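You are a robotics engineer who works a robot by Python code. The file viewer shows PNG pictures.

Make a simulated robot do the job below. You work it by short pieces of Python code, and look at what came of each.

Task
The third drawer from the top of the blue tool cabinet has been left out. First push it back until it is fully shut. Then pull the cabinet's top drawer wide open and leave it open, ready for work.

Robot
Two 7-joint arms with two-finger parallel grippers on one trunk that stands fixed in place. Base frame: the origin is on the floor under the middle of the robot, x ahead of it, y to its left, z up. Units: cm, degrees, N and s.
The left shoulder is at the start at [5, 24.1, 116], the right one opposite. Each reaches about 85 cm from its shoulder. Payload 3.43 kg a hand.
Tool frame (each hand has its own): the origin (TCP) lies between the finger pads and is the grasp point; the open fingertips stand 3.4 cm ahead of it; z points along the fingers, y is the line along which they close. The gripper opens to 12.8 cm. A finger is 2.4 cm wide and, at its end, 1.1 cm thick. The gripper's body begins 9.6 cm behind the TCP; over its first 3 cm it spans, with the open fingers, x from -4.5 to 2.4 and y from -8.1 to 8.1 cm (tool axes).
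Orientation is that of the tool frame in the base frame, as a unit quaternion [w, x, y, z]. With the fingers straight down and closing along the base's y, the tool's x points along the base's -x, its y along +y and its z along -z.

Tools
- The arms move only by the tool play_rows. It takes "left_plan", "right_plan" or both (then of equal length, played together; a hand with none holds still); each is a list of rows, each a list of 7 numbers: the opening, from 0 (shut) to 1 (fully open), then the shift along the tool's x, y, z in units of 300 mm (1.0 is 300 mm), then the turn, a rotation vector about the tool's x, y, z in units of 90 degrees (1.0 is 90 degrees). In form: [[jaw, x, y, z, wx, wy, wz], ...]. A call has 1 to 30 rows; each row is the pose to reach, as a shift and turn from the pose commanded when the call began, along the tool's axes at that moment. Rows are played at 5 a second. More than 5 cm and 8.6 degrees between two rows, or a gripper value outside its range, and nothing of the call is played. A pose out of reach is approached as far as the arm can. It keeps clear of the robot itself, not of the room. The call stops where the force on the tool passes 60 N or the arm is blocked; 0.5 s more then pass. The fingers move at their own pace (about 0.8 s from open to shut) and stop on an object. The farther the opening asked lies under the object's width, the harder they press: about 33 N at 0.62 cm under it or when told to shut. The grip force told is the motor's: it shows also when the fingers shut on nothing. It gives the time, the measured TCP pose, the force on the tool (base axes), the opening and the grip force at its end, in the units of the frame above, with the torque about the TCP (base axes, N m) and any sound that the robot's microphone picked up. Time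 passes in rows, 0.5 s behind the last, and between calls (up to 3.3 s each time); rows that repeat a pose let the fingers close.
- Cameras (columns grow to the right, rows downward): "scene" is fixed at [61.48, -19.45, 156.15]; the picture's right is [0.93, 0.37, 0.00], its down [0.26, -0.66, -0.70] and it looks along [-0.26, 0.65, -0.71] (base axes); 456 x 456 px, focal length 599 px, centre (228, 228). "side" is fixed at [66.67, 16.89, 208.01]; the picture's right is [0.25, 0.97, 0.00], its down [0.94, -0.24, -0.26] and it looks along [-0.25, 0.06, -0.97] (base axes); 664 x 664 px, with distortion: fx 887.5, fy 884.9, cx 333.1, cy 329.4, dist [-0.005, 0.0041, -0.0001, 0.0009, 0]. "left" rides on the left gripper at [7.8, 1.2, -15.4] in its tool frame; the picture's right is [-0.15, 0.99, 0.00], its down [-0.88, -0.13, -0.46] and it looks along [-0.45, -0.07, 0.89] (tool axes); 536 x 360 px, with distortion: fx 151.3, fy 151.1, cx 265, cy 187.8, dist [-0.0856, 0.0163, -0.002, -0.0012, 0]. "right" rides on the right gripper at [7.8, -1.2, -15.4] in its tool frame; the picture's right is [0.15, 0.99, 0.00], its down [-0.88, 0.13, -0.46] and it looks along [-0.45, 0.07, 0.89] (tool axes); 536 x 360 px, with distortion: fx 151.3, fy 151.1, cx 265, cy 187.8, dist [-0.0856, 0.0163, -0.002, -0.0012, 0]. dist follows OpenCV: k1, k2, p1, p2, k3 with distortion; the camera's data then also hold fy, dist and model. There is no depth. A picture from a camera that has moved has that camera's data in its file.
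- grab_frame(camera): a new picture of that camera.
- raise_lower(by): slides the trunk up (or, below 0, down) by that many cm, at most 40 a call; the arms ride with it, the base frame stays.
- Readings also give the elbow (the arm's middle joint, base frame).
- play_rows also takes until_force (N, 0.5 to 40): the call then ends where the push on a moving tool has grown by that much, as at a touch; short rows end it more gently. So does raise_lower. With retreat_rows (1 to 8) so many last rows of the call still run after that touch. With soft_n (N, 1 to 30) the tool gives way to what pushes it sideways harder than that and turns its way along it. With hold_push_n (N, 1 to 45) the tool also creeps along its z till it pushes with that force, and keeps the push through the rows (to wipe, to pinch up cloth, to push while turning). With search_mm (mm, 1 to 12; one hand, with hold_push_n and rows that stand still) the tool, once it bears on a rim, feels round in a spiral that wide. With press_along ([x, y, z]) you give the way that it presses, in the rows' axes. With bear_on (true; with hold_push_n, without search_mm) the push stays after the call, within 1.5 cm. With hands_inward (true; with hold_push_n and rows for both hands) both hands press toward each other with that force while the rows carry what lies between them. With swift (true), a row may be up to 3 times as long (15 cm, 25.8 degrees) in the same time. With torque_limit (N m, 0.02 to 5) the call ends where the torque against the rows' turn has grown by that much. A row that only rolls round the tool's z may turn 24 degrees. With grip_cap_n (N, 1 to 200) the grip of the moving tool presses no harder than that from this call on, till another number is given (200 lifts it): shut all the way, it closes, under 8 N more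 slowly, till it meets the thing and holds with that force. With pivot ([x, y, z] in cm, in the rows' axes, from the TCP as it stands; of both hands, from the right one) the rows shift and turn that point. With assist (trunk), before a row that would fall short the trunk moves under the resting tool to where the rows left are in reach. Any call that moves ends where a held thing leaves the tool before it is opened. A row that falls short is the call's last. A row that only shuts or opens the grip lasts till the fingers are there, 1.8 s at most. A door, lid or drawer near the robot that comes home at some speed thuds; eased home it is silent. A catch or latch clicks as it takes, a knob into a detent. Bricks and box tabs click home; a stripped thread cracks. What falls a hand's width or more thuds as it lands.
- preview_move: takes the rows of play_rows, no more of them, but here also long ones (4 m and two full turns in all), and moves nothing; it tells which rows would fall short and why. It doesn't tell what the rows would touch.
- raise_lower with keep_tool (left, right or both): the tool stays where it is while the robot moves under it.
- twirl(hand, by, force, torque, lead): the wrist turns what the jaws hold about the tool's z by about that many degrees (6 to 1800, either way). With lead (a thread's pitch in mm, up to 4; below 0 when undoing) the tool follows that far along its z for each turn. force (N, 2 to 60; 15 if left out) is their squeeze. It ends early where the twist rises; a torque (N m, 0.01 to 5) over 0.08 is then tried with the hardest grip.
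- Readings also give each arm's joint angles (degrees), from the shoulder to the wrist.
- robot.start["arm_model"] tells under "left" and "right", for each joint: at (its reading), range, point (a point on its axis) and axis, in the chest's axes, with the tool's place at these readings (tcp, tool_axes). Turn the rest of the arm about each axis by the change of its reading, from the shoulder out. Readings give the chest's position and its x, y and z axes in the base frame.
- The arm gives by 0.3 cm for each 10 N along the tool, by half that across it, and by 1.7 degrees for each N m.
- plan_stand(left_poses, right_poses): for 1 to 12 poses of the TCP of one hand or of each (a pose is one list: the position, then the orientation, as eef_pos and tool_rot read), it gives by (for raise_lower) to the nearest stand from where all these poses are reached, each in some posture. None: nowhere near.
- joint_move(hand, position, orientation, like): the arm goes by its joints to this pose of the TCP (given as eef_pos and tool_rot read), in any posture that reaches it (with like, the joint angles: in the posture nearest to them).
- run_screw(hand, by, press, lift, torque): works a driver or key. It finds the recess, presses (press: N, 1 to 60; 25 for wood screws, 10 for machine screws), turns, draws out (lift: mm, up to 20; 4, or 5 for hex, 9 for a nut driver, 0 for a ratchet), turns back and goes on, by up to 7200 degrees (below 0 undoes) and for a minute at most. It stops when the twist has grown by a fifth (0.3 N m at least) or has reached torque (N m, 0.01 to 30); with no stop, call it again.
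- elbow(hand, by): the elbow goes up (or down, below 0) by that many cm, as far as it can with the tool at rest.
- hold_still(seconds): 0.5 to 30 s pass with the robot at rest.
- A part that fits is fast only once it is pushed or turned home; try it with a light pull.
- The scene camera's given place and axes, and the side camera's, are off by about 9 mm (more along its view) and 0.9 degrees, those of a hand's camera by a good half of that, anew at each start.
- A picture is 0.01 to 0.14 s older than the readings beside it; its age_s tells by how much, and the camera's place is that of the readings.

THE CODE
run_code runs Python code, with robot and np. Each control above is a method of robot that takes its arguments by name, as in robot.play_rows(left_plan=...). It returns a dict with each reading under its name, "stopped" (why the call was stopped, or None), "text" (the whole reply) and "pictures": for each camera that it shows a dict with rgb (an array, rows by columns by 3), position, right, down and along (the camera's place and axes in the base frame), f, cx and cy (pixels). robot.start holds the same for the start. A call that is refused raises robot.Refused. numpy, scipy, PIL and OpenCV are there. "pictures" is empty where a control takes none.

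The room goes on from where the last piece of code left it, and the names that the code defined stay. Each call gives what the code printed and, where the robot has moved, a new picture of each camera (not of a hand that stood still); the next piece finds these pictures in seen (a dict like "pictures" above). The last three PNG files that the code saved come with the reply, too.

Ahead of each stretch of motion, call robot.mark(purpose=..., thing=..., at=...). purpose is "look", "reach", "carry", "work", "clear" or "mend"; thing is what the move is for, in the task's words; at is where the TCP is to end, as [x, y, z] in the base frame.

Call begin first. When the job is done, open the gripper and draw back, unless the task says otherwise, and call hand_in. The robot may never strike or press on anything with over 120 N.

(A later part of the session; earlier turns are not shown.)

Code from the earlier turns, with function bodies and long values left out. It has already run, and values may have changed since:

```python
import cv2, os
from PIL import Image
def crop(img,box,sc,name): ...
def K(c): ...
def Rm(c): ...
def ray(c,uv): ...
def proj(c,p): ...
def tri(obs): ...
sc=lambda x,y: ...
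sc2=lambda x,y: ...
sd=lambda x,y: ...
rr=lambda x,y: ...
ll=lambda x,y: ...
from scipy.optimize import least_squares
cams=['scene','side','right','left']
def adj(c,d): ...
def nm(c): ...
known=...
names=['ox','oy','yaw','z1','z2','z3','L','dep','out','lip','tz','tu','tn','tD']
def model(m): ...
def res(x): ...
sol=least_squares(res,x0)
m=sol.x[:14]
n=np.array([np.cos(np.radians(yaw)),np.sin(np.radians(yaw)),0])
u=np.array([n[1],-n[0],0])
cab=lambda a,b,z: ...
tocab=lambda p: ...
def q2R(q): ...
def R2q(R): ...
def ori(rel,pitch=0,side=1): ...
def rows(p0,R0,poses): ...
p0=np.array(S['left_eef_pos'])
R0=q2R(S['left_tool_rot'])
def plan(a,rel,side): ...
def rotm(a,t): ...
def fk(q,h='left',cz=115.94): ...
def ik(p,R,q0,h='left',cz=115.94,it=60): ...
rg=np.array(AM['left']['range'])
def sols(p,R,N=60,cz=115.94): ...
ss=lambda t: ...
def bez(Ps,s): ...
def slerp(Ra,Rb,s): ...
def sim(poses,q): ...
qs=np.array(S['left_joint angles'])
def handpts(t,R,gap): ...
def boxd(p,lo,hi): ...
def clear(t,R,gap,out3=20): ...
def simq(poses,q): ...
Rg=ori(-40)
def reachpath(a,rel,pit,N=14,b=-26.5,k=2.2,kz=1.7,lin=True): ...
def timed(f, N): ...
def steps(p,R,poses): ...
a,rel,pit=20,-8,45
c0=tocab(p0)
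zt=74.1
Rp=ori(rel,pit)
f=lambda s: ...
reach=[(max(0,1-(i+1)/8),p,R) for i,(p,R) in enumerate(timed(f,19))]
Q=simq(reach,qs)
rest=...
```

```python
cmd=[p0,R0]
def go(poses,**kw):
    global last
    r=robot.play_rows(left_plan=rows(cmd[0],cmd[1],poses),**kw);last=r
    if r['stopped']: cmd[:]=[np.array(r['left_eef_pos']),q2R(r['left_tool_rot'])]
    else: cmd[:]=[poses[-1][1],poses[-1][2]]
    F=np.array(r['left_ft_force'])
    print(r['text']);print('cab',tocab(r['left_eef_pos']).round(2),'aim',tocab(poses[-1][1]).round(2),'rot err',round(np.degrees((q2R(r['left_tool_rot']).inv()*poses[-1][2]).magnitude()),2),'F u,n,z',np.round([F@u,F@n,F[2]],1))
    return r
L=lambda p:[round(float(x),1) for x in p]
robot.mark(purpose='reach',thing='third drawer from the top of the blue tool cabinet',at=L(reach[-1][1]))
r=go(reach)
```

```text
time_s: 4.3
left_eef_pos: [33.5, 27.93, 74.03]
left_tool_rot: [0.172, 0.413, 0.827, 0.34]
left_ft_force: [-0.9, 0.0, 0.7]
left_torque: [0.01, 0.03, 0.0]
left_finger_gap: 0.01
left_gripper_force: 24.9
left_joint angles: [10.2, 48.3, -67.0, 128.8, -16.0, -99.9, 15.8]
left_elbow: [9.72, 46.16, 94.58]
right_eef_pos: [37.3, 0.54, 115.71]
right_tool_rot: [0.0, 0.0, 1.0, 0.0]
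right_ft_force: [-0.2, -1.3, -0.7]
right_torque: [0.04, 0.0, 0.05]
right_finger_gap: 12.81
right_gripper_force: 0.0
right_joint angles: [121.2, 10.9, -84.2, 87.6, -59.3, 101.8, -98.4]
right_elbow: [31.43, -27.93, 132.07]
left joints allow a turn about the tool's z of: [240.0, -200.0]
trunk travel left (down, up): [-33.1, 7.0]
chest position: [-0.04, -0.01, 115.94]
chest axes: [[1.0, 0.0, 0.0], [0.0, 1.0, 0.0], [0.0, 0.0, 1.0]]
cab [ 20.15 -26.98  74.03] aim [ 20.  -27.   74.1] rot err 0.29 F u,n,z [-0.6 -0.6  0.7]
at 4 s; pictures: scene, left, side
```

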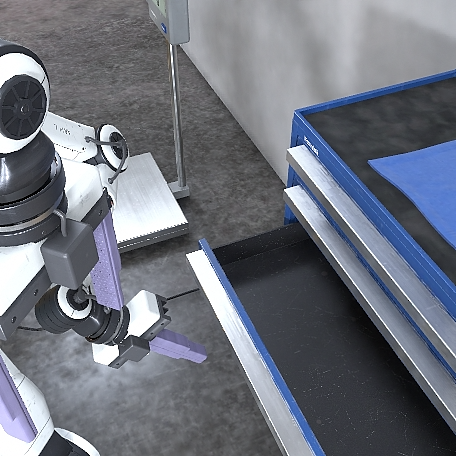

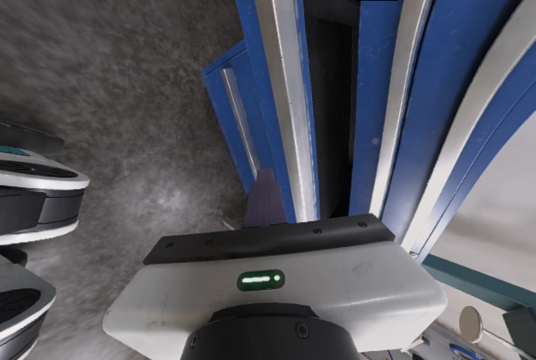

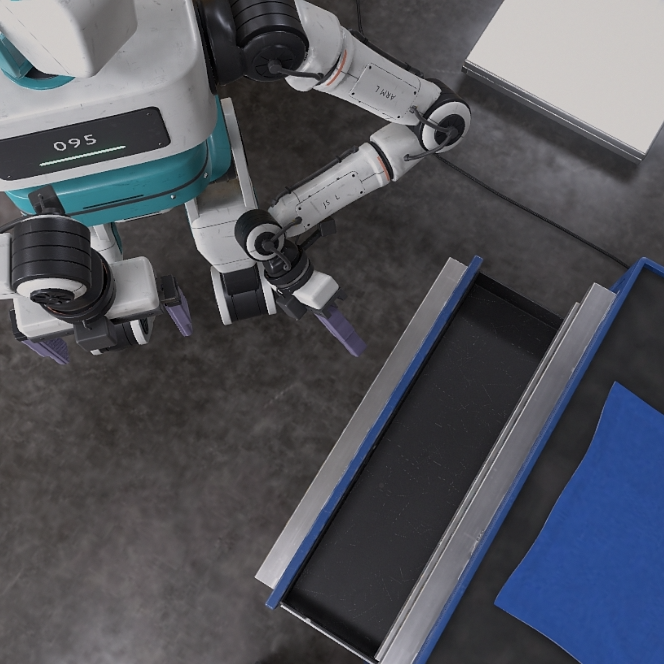

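```python
D={k:sol.x[14+6*i:20+6*i] for i,k in enumerate(cams)}
V1=dict(seen)
def overlay(k,box,scl,name,outs=(0,0,20.02),gap=0):
    c=adj(seen[k],D[k]);im=np.array(Image.fromarray(np.asarray(c['rgb']).astype(np.uint8)).crop(box).resize((int((box[2]-box[0])*scl),int((box[3]-box[1])*scl)),Image.BICUBIC))
    def dot(p,col):
        q=Rm(c)@(p-c['position'])
        if q[2]<1 or np.hypot(q[0],q[1])/q[2]>2.3:return
        x=(proj(c,p)+.5-box[:2])*scl;cv2.circle(im,(int(x[0]),int(x[1])),2,col,-1)
    for z,o in zip(m[3:6],outs):
        for a_ in np.linspace(0,m[6],40):
            dot(cab(a_,-o,z),(255,0,0));dot(cab(a_,-o,z-m[9]),(0,255,0));dot(cab(a_,-o+m[7],z),(255,255,0))
    t=np.array(last['left_eef_pos']);R=q2R(last['left_tool_rot'])
    for x in(-1.2,1.2):
        for y in(-1.1-gap/2,-gap/2,gap/2,1.1+gap/2):dot(t+R.apply([x,y,3.4]),(0,255,255))
    Image.fromarray(im).save(name)
overlay('left',(186,0,536,270),3.5,'a.png')
overlay('scene',(130,230,330,430),5,'b.png')
overlay('side',(290,240,490,440),5,'c.png')
```

```text
at 4 s; pictures: a.png, b.png, c.png
```

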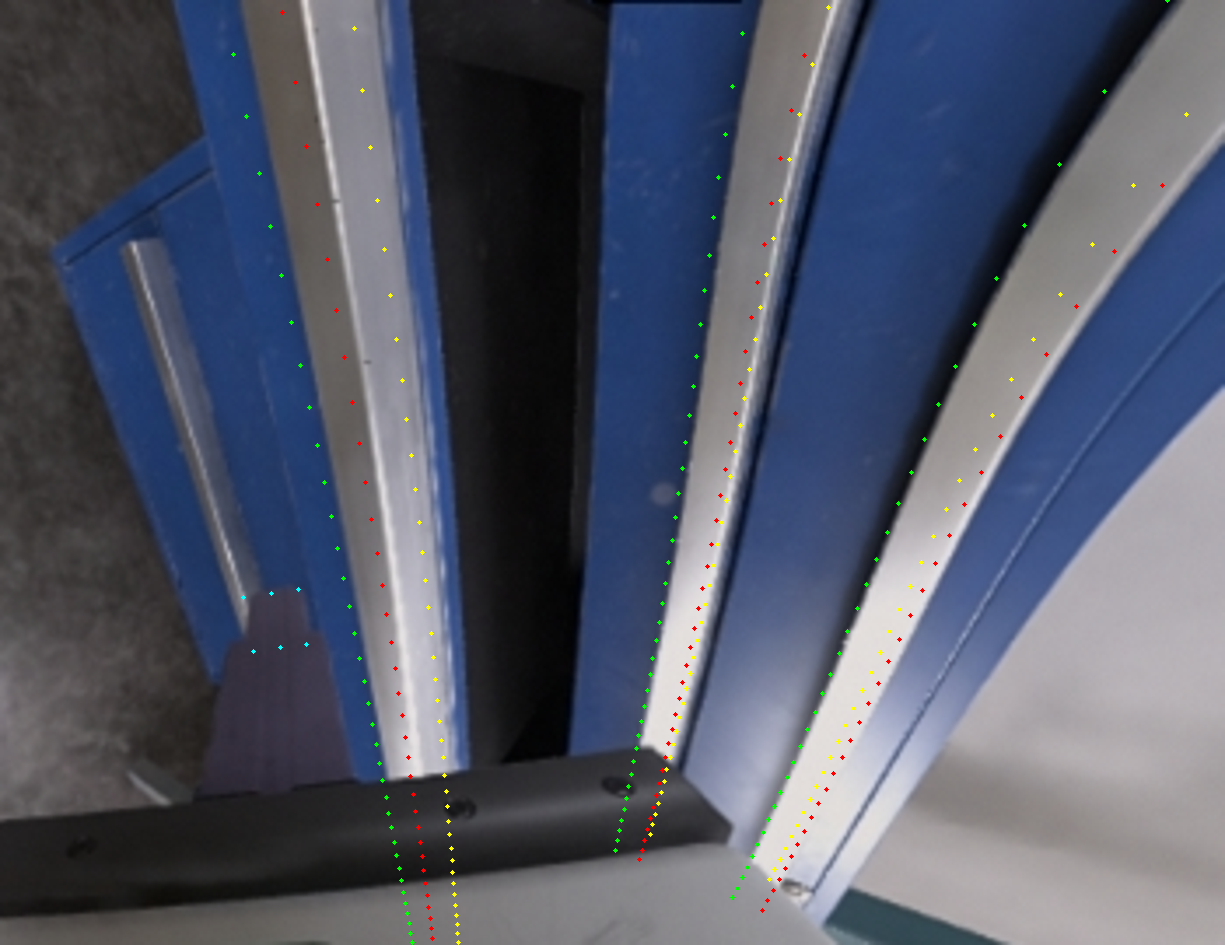

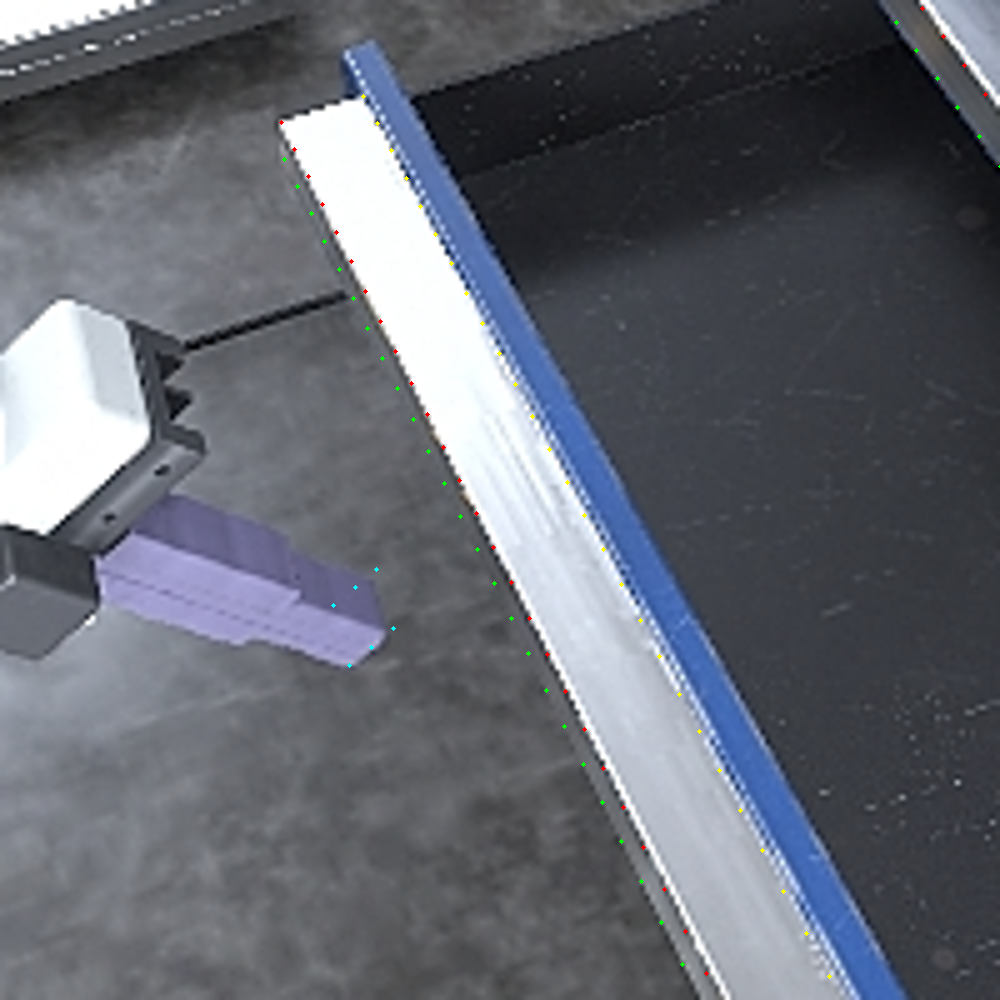

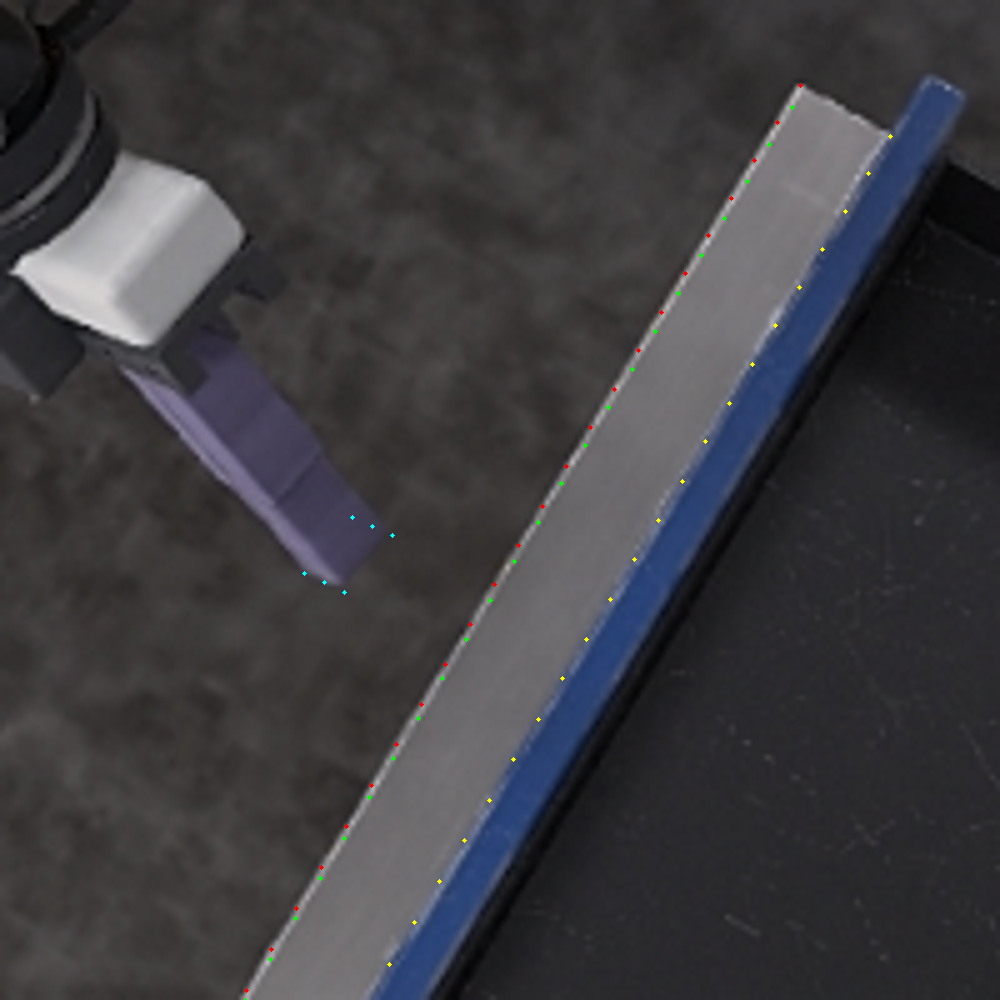

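```python
def lowedge(c,z,o,As,half=7):
    # blue -> grey transition along picture rows, near the modelled lower edge of a lip
    im=np.asarray(c['rgb']).astype(float);ca=adj(c,D['left']);out=[]
    for a_ in As:
        x,y=proj(ca,cab(a_,-o,z));y=int(round(y));x=int(round(x))
        if not(3<y<208 and half<x<530-half):continue
        g=np.diff(im[y,x-half:x+half+1,0]);i=int(np.argmax(g[1:-1]))+1;w=np.maximum(g[i-1:i+2],0)
        out.append((x-half+.5+(w*np.arange(i-1,i+2)).sum()/w.sum(),y))
    return out
cv=lambda L_:[(186+x/3.5-.5,y/3.5-.5) for x,y in L_]
lines=[(V1['left'],'3t',cv([(305,5),(332,200),(358,380),(393,600),(417,770)])),
(V1['left'],'3l',lowedge(V1['left'],m[5]-m[9],20,np.linspace(1,30,6))),
(V1['left'],'2l',lowedge(V1['left'],m[4]-m[9],0,np.linspace(1,55,6))),
(V1['left'],'1l',lowedge(V1['left'],m[3]-m[9],0,np.linspace(3,45,6))),
(V1['left'],'2t',cv([(836,5),(787,200),(745,400),(703,600)])),
(V1['left'],'1t',cv([(1222,130),(1090,300),(1023,400),(921,600)]))]
for l in lines:print(l[1],((np.array(l[2])+.5-[186,0])*3.5).round().tolist())
t1=np.array(last['left_eef_pos']);R1=q2R(last['left_tool_rot'])
known+= [('scene',(130+371/5,230+648/5),t1+R1.apply([-1.2,0,3.4])),('side',(290+365/5,240+560/5),t1+R1.apply([0,1.0,3.3]))]
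def res2(x):
    r=list(res(x));ox,oy,yw,z1,z2,z3,Ln,dep,out,lip=x[:10]
    n_=np.array([np.cos(np.radians(yw)),np.sin(np.radians(yw)),0]);u_=np.array([n_[1],-n_[0],0])
    for c,key,uvs in lines:
        ca=adj(c,x[32:38]);z={'1':z1,'2':z2,'3':z3}[key[0]]-(lip if key[1]=='l' else 0)
        p=np.array([ox,oy,z])-(out if key[0]=='3' and len(key)==2 else 0)*n_;N=np.cross(u_,p-ca['position']);N/=np.linalg.norm(N)
        r+=[ray(ca,uv)[1]@N*151/.5 for uv in uvs]
    ca=adj(V1['left'],x[32:38]);r+=list((proj(ca,t1+R1.apply([1.2,0,3.4]))-cv([(276,589)])[0])/.6)
    return np.array(r)
sol2=least_squares(res2,sol.x,loss='soft_l1');sd_=np.sqrt(np.diag(np.linalg.inv(sol2.jac.T@sol2.jac)))
print([(a_,round(float(b),2),round(float(c),2)) for a_,b,c in zip(names,sol2.x,sd_)])
print(sol2.x[14:].reshape(4,6).round(2),sol2.cost,len(sol2.fun),sol2.fun[114:].round(1))
```

```text
3t [[305.0, 5.0], [332.0, 200.0], [358.0, 380.0], [393.0, 600.0], [417.0, 770.0]]
3l [[281.0, 205.0], [315.0, 383.0], [343.0, 527.0], [363.0, 639.0], [378.0, 726.0]]
2l [[718.0, 250.0], [687.0, 471.0], [662.0, 628.0]]
1l [[1084.0, 138.0], [941.0, 415.0], [871.0, 583.0], [822.0, 702.0]]
2t [[836.0, 5.0], [787.0, 200.0], [745.0, 400.0], [703.0, 600.0]]
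1t [[1222.0, 130.0], [1090.0, 300.0], [1023.0, 400.0], [921.0, 600.0]]
[('ox', 38.42, 0.11), ('oy', 61.13, 0.09), ('yaw', 45.01, 0.15), ('z1', 92.66, 0.13), ('z2', 83.25, 0.13), ('z3', 73.88, 0.12), ('L', 58.07, 0.13), ('dep', 3.31, 0.05), ('out', 19.97, 0.08), ('lip', 2.13, 0.05), ('tz', 97.05, 0.19), ('tu', -4.58, 0.12), ('tn', 3.38, 0.1), ('tD', 45.38, 0.48)]
[[-0.84 -0.07 -1.69 -0.22  0.44  0.05]
 [ 0.43 -0.19 -0.41 -0.15  0.1   0.71]
 [ 0.27  0.21  0.5   0.04  0.11 -0.09]
 [-0.09  0.3  -1.03  0.09 -0.3   0.04]] 25.125765636589264 141 [ 2.1  0.2 -1.5 -0.5  0.2  0.4  0.1  0.1 -0.2 -0.5  0.  -0.2  0.  -0.2  0.1  0.   0.1  1.   1.3  0.  -1.   0.2 -0.1 -0.9 -0.3 -0.2  0.1]
at 4 s; pictures: none, as the robot has not moved
```

```python
m=sol2.x[:14];yaw=m[2];D={k:sol2.x[14+6*i:20+6*i] for i,k in enumerate(cams)}
n=np.array([np.cos(np.radians(yaw)),np.sin(np.radians(yaw)),0]);u=np.array([n[1],-n[0],0]);O=np.array([m[0],m[1],0])
c_=tocab(cmd[0]);v=np.array([.7,1.1,1.0,.7,.6,.8,1.2,1.6,1.8,1.8,1.8,1.8,1.7,1.4,1.1,.8,.6,.4]);bs=c_[1]+np.cumsum(v)/v.sum()*(-6.1-c_[1])
push=[(0,cab(c_[0],b,74.1+.3*min(1,(i+1)/3)),Rp) for i,b in enumerate(bs)]
robot.mark(purpose='work',thing='third drawer from the top of the blue tool cabinet',at=L(cab(c_[0],-3.0,74.4)))
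r=go(push)
```

```text
time_s: 8.2
left_eef_pos: [48.13, 42.65, 74.47]
left_tool_rot: [0.172, 0.413, 0.828, 0.339]
left_ft_force: [-1.8, -2.0, 2.1]
left_torque: [0.01, 0.05, -0.03]
left_finger_gap: 0.01
left_gripper_force: 25.2
left_joint angles: [21.6, 60.1, -53.5, 106.4, 6.9, -69.8, 3.4]
left_elbow: [12.59, 50.28, 100.61]
right_eef_pos: [37.29, 0.51, 115.72]
right_tool_rot: [0.001, 0.0, 1.0, 0.0]
right_ft_force: [0.7, 0.2, -0.2]
right_torque: [0.0, -0.03, 0.02]
right_finger_gap: 12.81
right_gripper_force: 0.1
right_joint angles: [121.2, 10.9, -84.2, 87.6, -59.3, 101.8, -98.4]
right_elbow: [31.43, -27.93, 132.07]
left joints allow a turn about the tool's z of: [210.0, -240.0]
trunk travel left (down, up): [-33.1, 7.0]
chest position: [-0.06, -0.04, 115.94]
chest axes: [[1.0, 0.0, 0.0002], [0.0, 1.0, 0.0003], [-0.0002, -0.0003, 1.0]]
cab [19.93 -6.21 74.47] aim [19.84 -6.1  74.4 ] rot err 0.43 F u,n,z [ 0.1 -2.7  2.1]
at 8 s; pictures: scene, left, side
```

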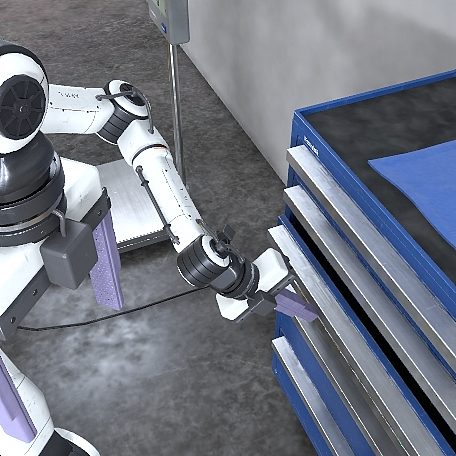

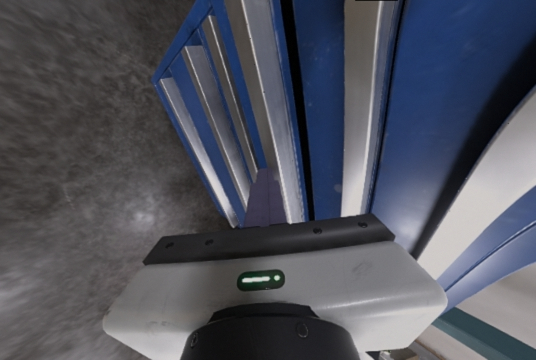

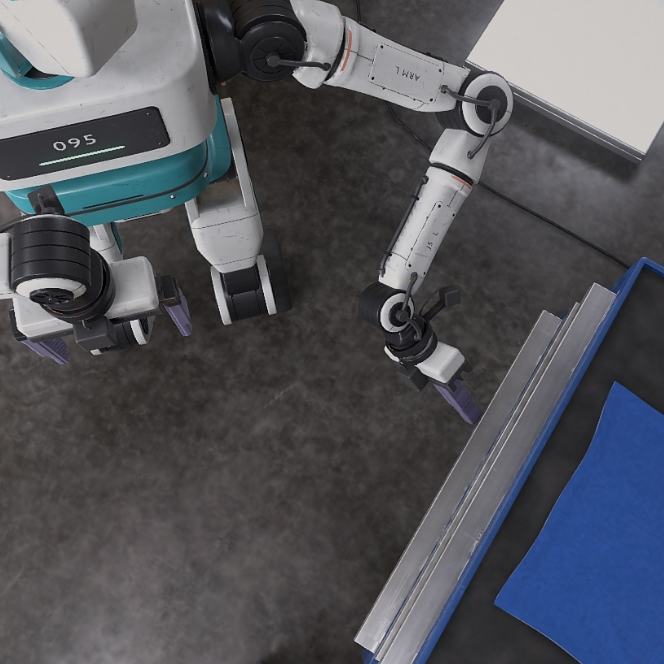

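```python
bs=[-5.7,-5.2,-4.7,-4.25,-3.85,-3.5,-3.2,-2.95,-2.7,-2.5,-2.3]
r=go([(0,cab(c_[0],b,74.4),Rp) for b in bs],until_force=18)
```

```text
time_s: 10.6
left_eef_pos: [50.18, 44.77, 74.44]
left_tool_rot: [0.169, 0.411, 0.831, 0.336]
left_ft_force: [-14.3, -7.5, 4.4]
left_torque: [-0.01, 0.17, 0.29]
left_finger_gap: 0.01
left_gripper_force: 24.8
left_joint angles: [25.2, 60.1, -54.2, 100.7, 10.7, -65.9, 0.4]
left_elbow: [13.17, 50.46, 101.03]
right_eef_pos: [37.0, 0.42, 115.67]
right_tool_rot: [0.001, 0.0, 1.0, 0.001]
right_ft_force: [0.3, 0.7, -0.7]
right_torque: [-0.03, 0.0, 0.0]
right_finger_gap: 12.81
right_gripper_force: 0.1
right_joint angles: [121.2, 10.9, -84.2, 87.6, -59.3, 101.8, -98.4]
right_elbow: [31.43, -27.93, 132.07]
left joints allow a turn about the tool's z of: [210.0, -240.0]
trunk travel left (down, up): [-33.1, 7.0]
chest position: [-0.17, 0.01, 115.95]
chest axes: [[1.0, 0.0, 0.0015], [0.0, 1.0, 0.0009], [-0.0015, -0.0009, 1.0]]
heard: click
cab [19.88 -3.26 74.44] aim [19.84 -2.3  74.4 ] rot err 0.95 F u,n,z [ -4.8 -15.4   4.4]
at 11 s; pictures: scene, left, side
```

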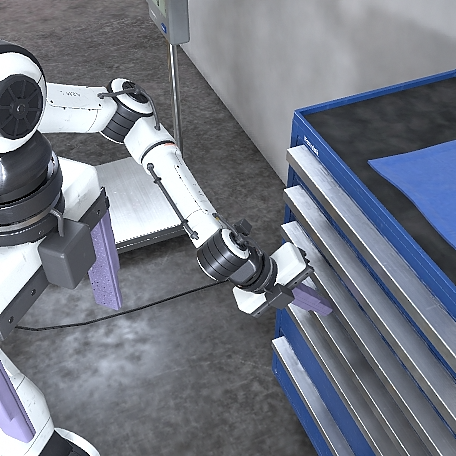

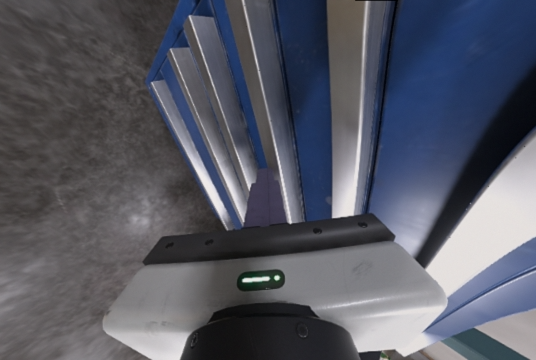

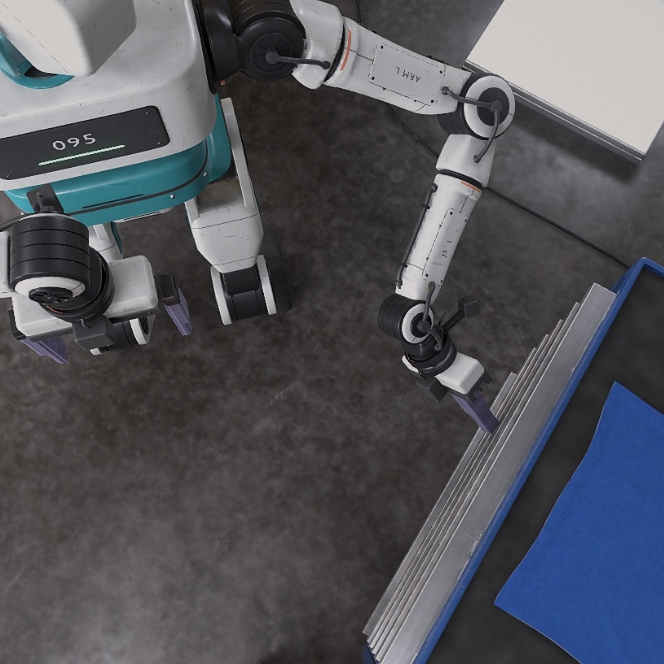

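```python
V2=dict(seen);print(last['stopped'])
overlay('left',(136,0,536,300),3,'a.png',(0,0,0))
overlay('scene',(256,130,376,280),7,'b.png',(0,0,0))
overlay('side',(490,270,630,410),7,'c.png',(0,0,0))
zg=m[3]-m[9]/2;print(zg)
for ag,rel in [(11,-40),(13,-40),(13,-45),(15,-45),(9,-35)]:
    Rg=ori(rel);zz=Rg.apply([0,0,1]);pg=cab(ag,-.8,zg);pre=pg-6*zz
    f=lambda s:(bez([cmd[0],cab(19.8,-11,74.4),pre-6*zz,pre],s),slerp(Rp,Rg,ss(s)))
    mv=[(.4,)+f(s) for s in np.linspace(0,1,11)[1:]]
    print(ag,rel,robot.preview_move(left_plan=rows(cmd[0],cmd[1],mv+[(0,cab(ag,-b,zg),Rg) for b in (.8,10,20,25,30,33,36,38,40,42,44)]))['text'])
```

```text
None
91.59413717950552
11 -40 every row is in reach
13 -40 left hand would fall short: row 21 (row 21: the arm would meet the robot's body; short by 0.8 cm and 0.0 degrees; the last pose is in reach with the trunk moved by -5.0 cm; with assist the robot looks for a place from which the rows are in reach)
13 -45 every row is in reach
15 -45 left hand would fall short: row 21 (row 21: the arm would meet the robot's body; short by 1.1 cm and 0.0 degrees; the last pose is in reach with the trunk moved by -5.0 cm; with assist the robot looks for a place from which the rows are in reach)
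9 -35 every row is in reach
at 11 s; pictures: scene, side, a.png, b.png, c.png
```

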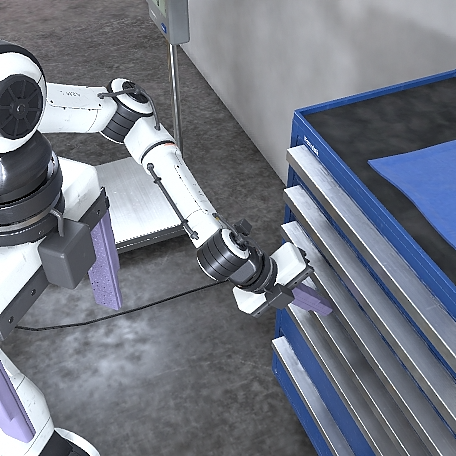

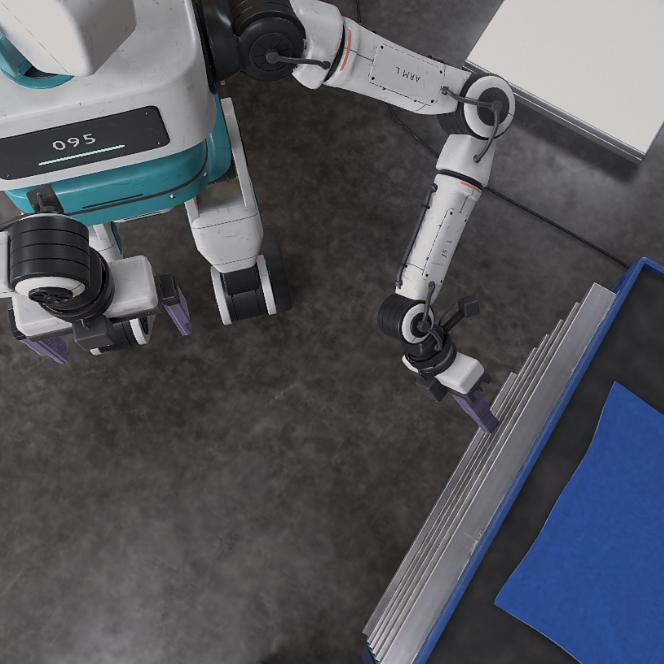

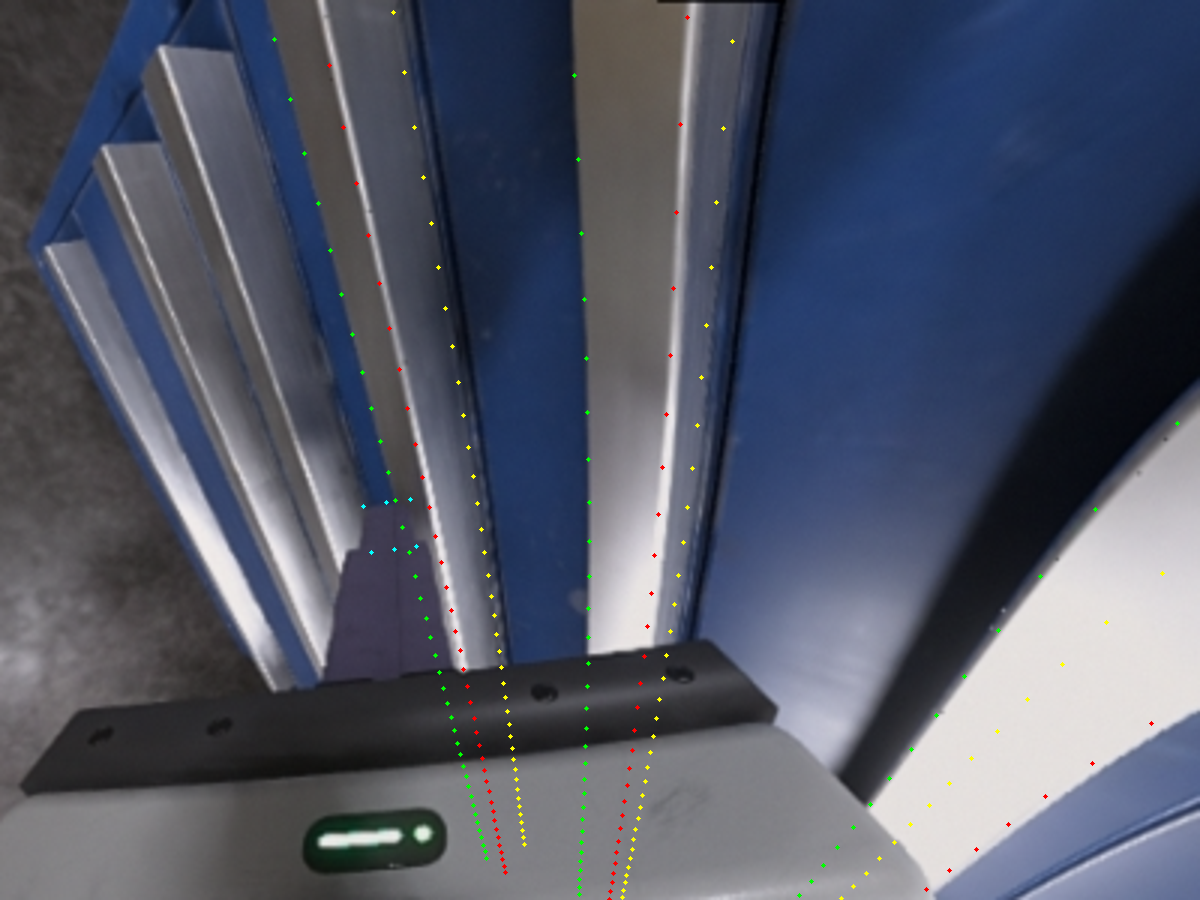

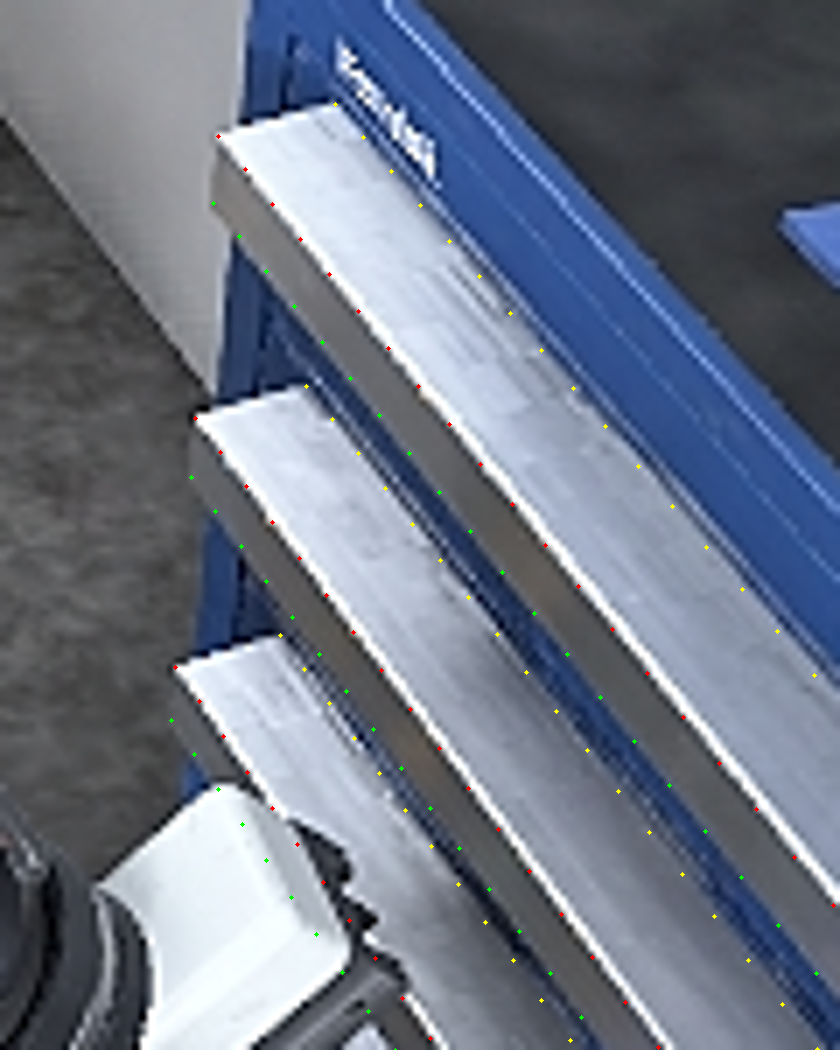

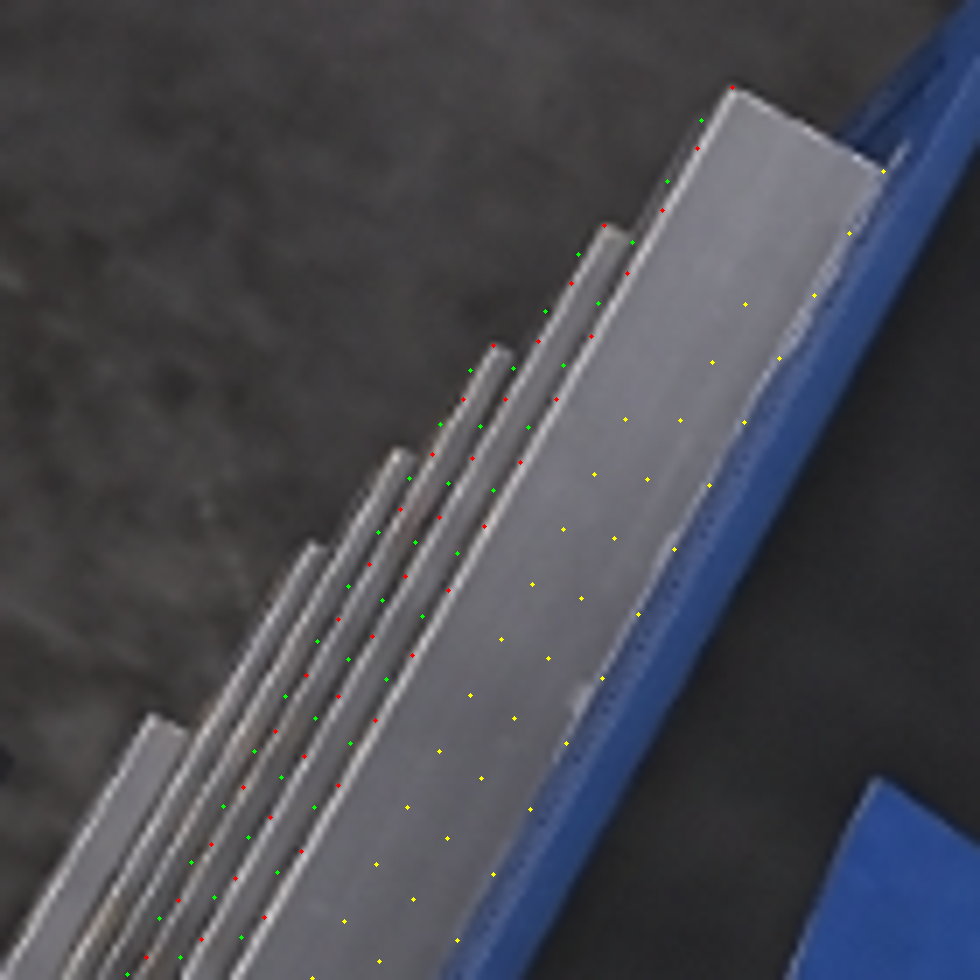

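```python
ag=11;Rg=ori(-40);zz=Rg.apply([0,0,1]);pg=cab(ag,-.9,zg);ps_=cmd[0].copy()
f=lambda s:(bez([ps_,cab(19.8,-11,74.4),cab(12,-12,zg+1),cab(8.5,-10,zg),pg],s),slerp(Rp,Rg,ss(min(1,s/.8))))
mv=[(.42*float(np.clip((i-3)/7,0,1)),p,R) for i,(p,R) in enumerate(timed(f,18))]
print(steps(cmd[0],cmd[1],mv));cl=[round(float(clear(p,R.as_matrix(),12.8*j,0)),1) for j,p,R in mv]
print([(L(tocab(p)),c) for (j,p,R),c in zip(mv,cl)])
pv=robot.preview_move(left_plan=rows(cmd[0],cmd[1],mv+[(0,cab(ag,-b,zg),Rg) for b in (10,20,25,30,33,36,38,40,42,44)]))['text'];print(pv)
ok=pv.startswith('every') and min(cl[2:13])>2 and all(abs(p[2]-zg)<.7 for (j,p,R),c in zip(mv[10:],cl[10:]) if c<.8)
print(ok)
if ok:
    robot.mark(purpose='reach',thing="the cabinet's top drawer",at=L(pg))
    r=go(mv)
```

```text
[2.7 4.5]
[([19.8, -3.5, 74.5], 0.1), ([19.4, -5.3, 75.3], 1.9), ([18.8, -6.8, 76.7], 3.3), ([18.1, -7.8, 78.1], 4.3), ([17.4, -8.6, 79.5], 4.7), ([16.7, -9.1, 80.9], 5.1), ([16.0, -9.5, 82.3], 5.3), ([15.2, -9.8, 83.6], 5.5), ([14.5, -9.9, 84.9], 5.6), ([13.8, -10.0, 86.1], 5.7), ([13.1, -9.9, 87.3], 5.7), ([12.3, -9.6, 88.5], 5.6), ([11.6, -9.1, 89.6], 5.4), ([10.8, -8.0, 90.7], 4.6), ([10.3, -5.6, 91.5], 2.2), ([10.5, -3.2, 91.6], 0.0), ([10.8, -1.6, 91.6], 0.0), ([11.0, -0.9, 91.6], 0.0)]
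every row is in reach
True
time_s: 14.7
left_eef_pos: [45.49, 52.7, 91.4]
left_tool_rot: [0.479, 0.477, 0.521, 0.52]
left_ft_force: [0.2, -0.4, 0.3]
left_torque: [-0.01, 0.02, 0.0]
left_finger_gap: 5.42
left_gripper_force: 0.1
left_joint angles: [0.6, 94.2, -57.6, 106.0, -74.4, -59.9, 72.5]
left_elbow: [6.16, 55.57, 116.74]
right_eef_pos: [37.25, 0.6, 115.61]
right_tool_rot: [0.0, 0.0, 1.0, 0.0]
right_ft_force: [0.3, 0.2, -0.8]
right_torque: [0.02, 0.06, 0.01]
right_finger_gap: 12.81
right_gripper_force: 0.1
right_joint angles: [121.2, 11.0, -84.2, 87.6, -59.3, 101.8, -98.4]
right_elbow: [31.3, -28.29, 132.17]
left joints allow a turn about the tool's z of: [240.0, -100.0]
trunk travel left (down, up): [-33.1, 7.0]
chest position: [0.0, -0.04, 115.92]
chest axes: [[1.0, 0.0, 0.0], [0.0, 1.0, 0.0], [0.0, 0.0, 1.0]]
cab [10.96 -0.97 91.4 ] aim [11.   -0.9  91.59] rot err 0.23 F u,n,z [ 0.4 -0.1  0.3]
at 15 s; pictures: scene, left, side
```

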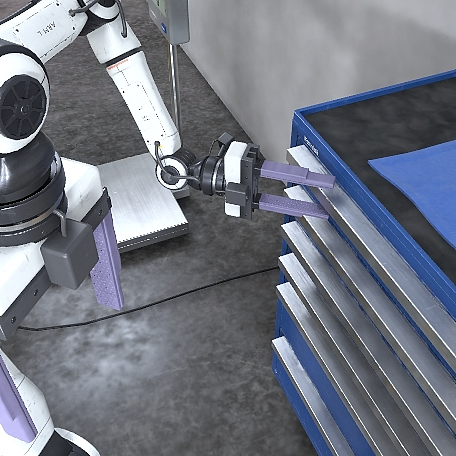

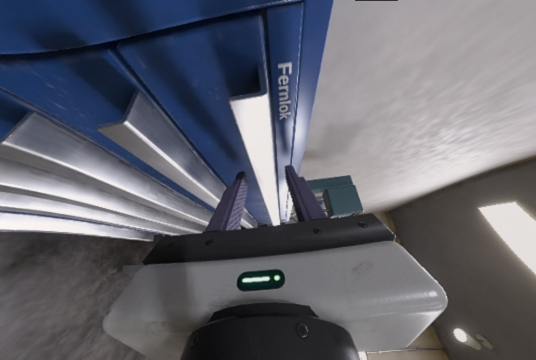

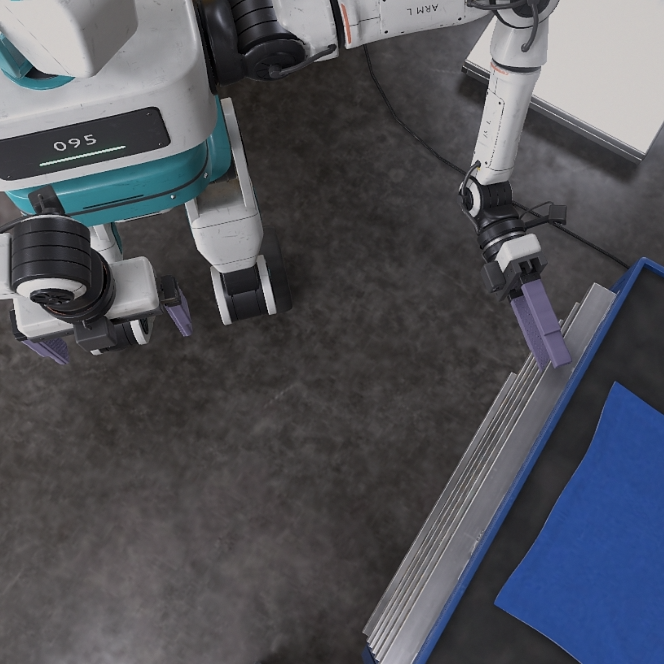

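```python
V3=dict(seen)
overlay('left',(186,40,346,240),5,'a.png',(0,0,0),5.4)
r=go([(0,pg,Rg)])
print(robot.preview_move(left_plan=rows(cmd[0],cmd[1],[(0,cab(ag,-b,zg),Rg) for b in np.linspace(2,44,22)]))['text'])
```

```text
time_s: 15.6
left_eef_pos: [45.48, 52.56, 91.62]
left_tool_rot: [0.478, 0.477, 0.521, 0.522]
left_ft_force: [0.4, 0.2, 2.7]
left_mean force: [-0.39, 0.11, 1.33]
left_torque: [0.11, -0.14, 0.35]
left_finger_gap: 2.37
left_gripper_force: 33.1
left_joint angles: [0.6, 94.2, -57.6, 106.1, -74.3, -59.8, 72.4]
left_elbow: [6.01, 55.18, 116.55]
right_eef_pos: [37.22, 0.58, 115.61]
right_tool_rot: [0.001, 0.0, 1.0, 0.0]
right_ft_force: [0.4, 0.8, -0.5]
right_mean force: [0.17, 0.0, -0.08]
right_torque: [-0.01, -0.01, 0.0]
right_finger_gap: 12.81
right_gripper_force: 0.1
right_joint angles: [121.2, 10.9, -84.2, 87.6, -59.3, 101.8, -98.4]
right_elbow: [31.4, -28.24, 132.12]
left joints allow a turn about the tool's z of: [240.0, -100.0]
trunk travel left (down, up): [-33.1, 7.0]
chest position: [-0.02, -0.06, 115.92]
chest axes: [[1.0, 0.0, 0.0003], [0.0, 1.0, 0.0003], [-0.0003, -0.0003, 1.0]]
cab [11.05 -1.07 91.62] aim [11.   -0.9  91.59] rot err 0.12 F u,n,z [0.1 0.4 2.7]
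every row is in reach
at 16 s; pictures: scene, left, side, a.png
```

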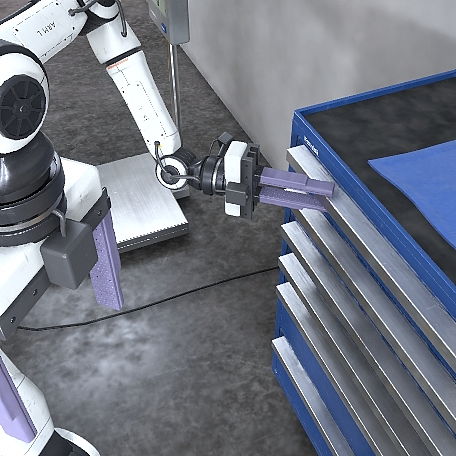

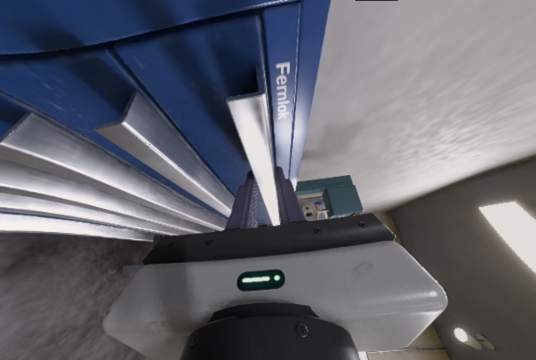

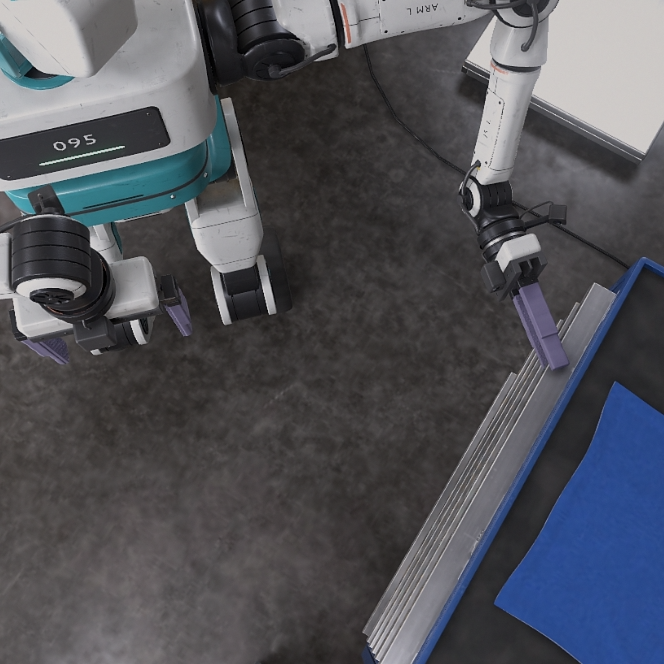

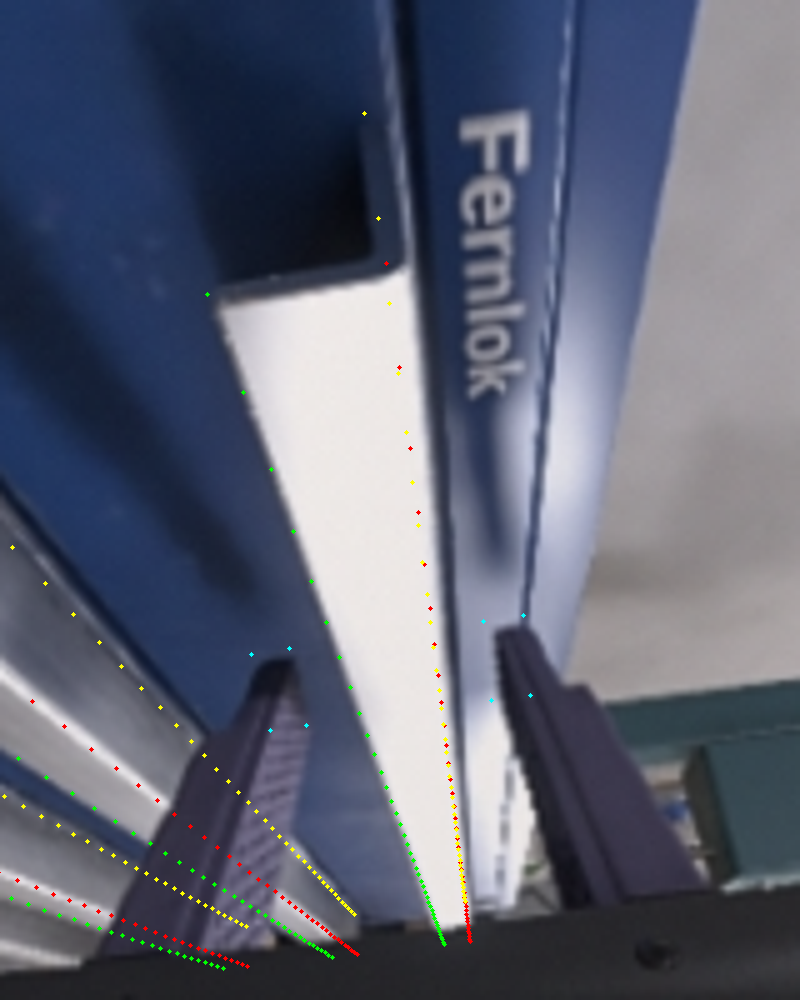

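```python
v=np.array([.3,.45,.55,.65,.8,1.1,1.5,1.8,2,2,2,2,2,1.9,1.7,1.4,1.0,.7]);bs=-.9-np.cumsum(v)/v.sum()*24
robot.mark(purpose='work',thing="the cabinet's top drawer",at=L(cab(ag,-37,zg)))
r=go([(0,cab(ag,b,zg+.05),Rg) for b in bs])
```

```text
time_s: 19.6
left_eef_pos: [28.59, 35.72, 91.72]
left_tool_rot: [0.477, 0.475, 0.522, 0.524]
left_ft_force: [6.2, -0.9, -5.0]
left_torque: [0.06, -0.06, 0.22]
left_finger_gap: 2.37
left_gripper_force: 33.1
left_joint angles: [-14.0, 87.4, -75.4, 136.9, -86.6, -93.3, 40.6]
left_elbow: [4.94, 55.14, 112.5]
right_eef_pos: [37.32, 0.55, 115.66]
right_tool_rot: [0.0, 0.0, 1.0, 0.0]
right_ft_force: [-0.2, -0.1, 0.4]
right_torque: [0.03, 0.01, 0.01]
right_finger_gap: 12.81
right_gripper_force: 0.1
right_joint angles: [121.2, 10.9, -84.2, 87.6, -59.3, 101.8, -98.4]
right_elbow: [31.4, -28.24, 132.12]
left joints allow a turn about the tool's z of: [210.0, -130.0]
trunk travel left (down, up): [-33.1, 7.0]
chest position: [0.11, 0.06, 115.99]
chest axes: [[1.0, 0.0, -0.0009], [0.0, 1.0, -0.0002], [0.0009, 0.0002, 1.0]]
cab [ 11.01 -24.93  91.72] aim [ 11.   -24.9   91.64] rot err 0.44 F u,n,z [ 5.   3.7 -5. ]
at 20 s; pictures: scene, left, side
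```

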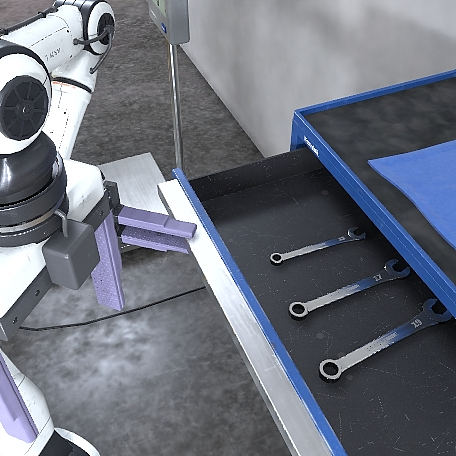

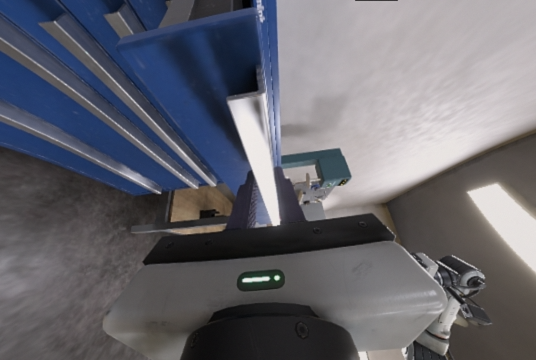

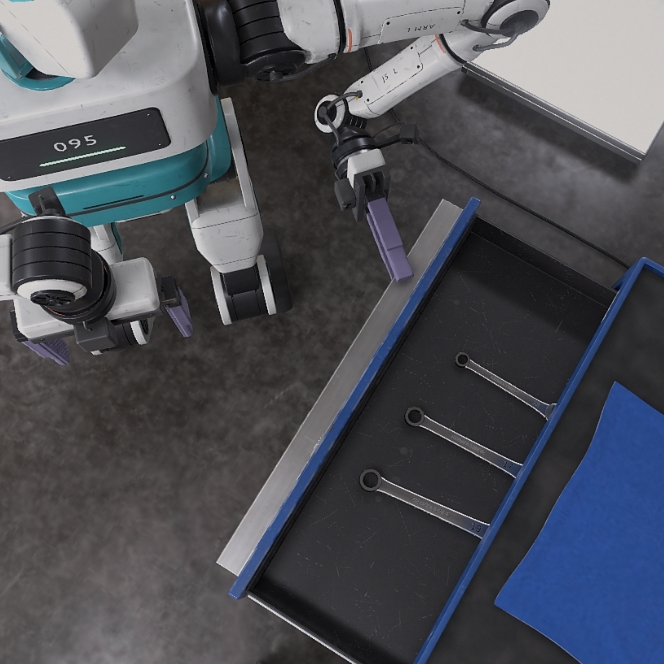

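```python
pl=[(0,cab(ag+.1,b,zg),Rg) for b in np.linspace(-25.9,-42.9,18)]
pv=robot.preview_move(left_plan=rows(cmd[0],cmd[1],pl))['text'];print(pv)
if pv.startswith('every'): r=go(pl,until_force=10)
```

```text
every row is in reach
time_s: 26.0
left_eef_pos: [19.06, 26.19, 91.63]
left_tool_rot: [0.477, 0.475, 0.522, 0.524]
left_ft_force: [0.9, 3.7, -4.4]
left_torque: [-0.03, -0.1, -0.05]
left_finger_gap: 2.37
left_gripper_force: 33.3
left_joint angles: [-23.9, 65.9, -87.1, 137.0, -108.9, -100.9, 18.2]
left_elbow: [-1.01, 51.58, 102.6]
right_eef_pos: [37.35, 0.48, 115.72]
right_tool_rot: [0.0, 0.0, 1.0, 0.0]
right_ft_force: [0.5, 0.1, -0.2]
right_torque: [-0.01, -0.01, -0.02]
right_finger_gap: 12.81
right_gripper_force: 0.0
right_joint angles: [121.2, 10.9, -84.2, 87.5, -59.2, 101.9, -98.4]
right_elbow: [31.13, -28.06, 131.98]
left joints allow a turn about the tool's z of: [180.0, -130.0]
trunk travel left (down, up): [-33.0, 7.1]
chest position: [-0.03, -0.04, 115.97]
chest axes: [[1.0, 0.0, -0.0001], [0.0, 1.0, -0.0004], [0.0001, 0.0004, 1.0]]
stopped in row 15 (left hand): the force on the tool changed by as much as was asked; the commanded pose now lies on the row's line, as far along as the tool got
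cab [ 11.01 -38.4   91.63] aim [ 11.1  -42.9   91.59] rot err 0.44 F u,n,z [-2.   3.3 -4.4]
at 26 s; pictures: scene, left, side
```

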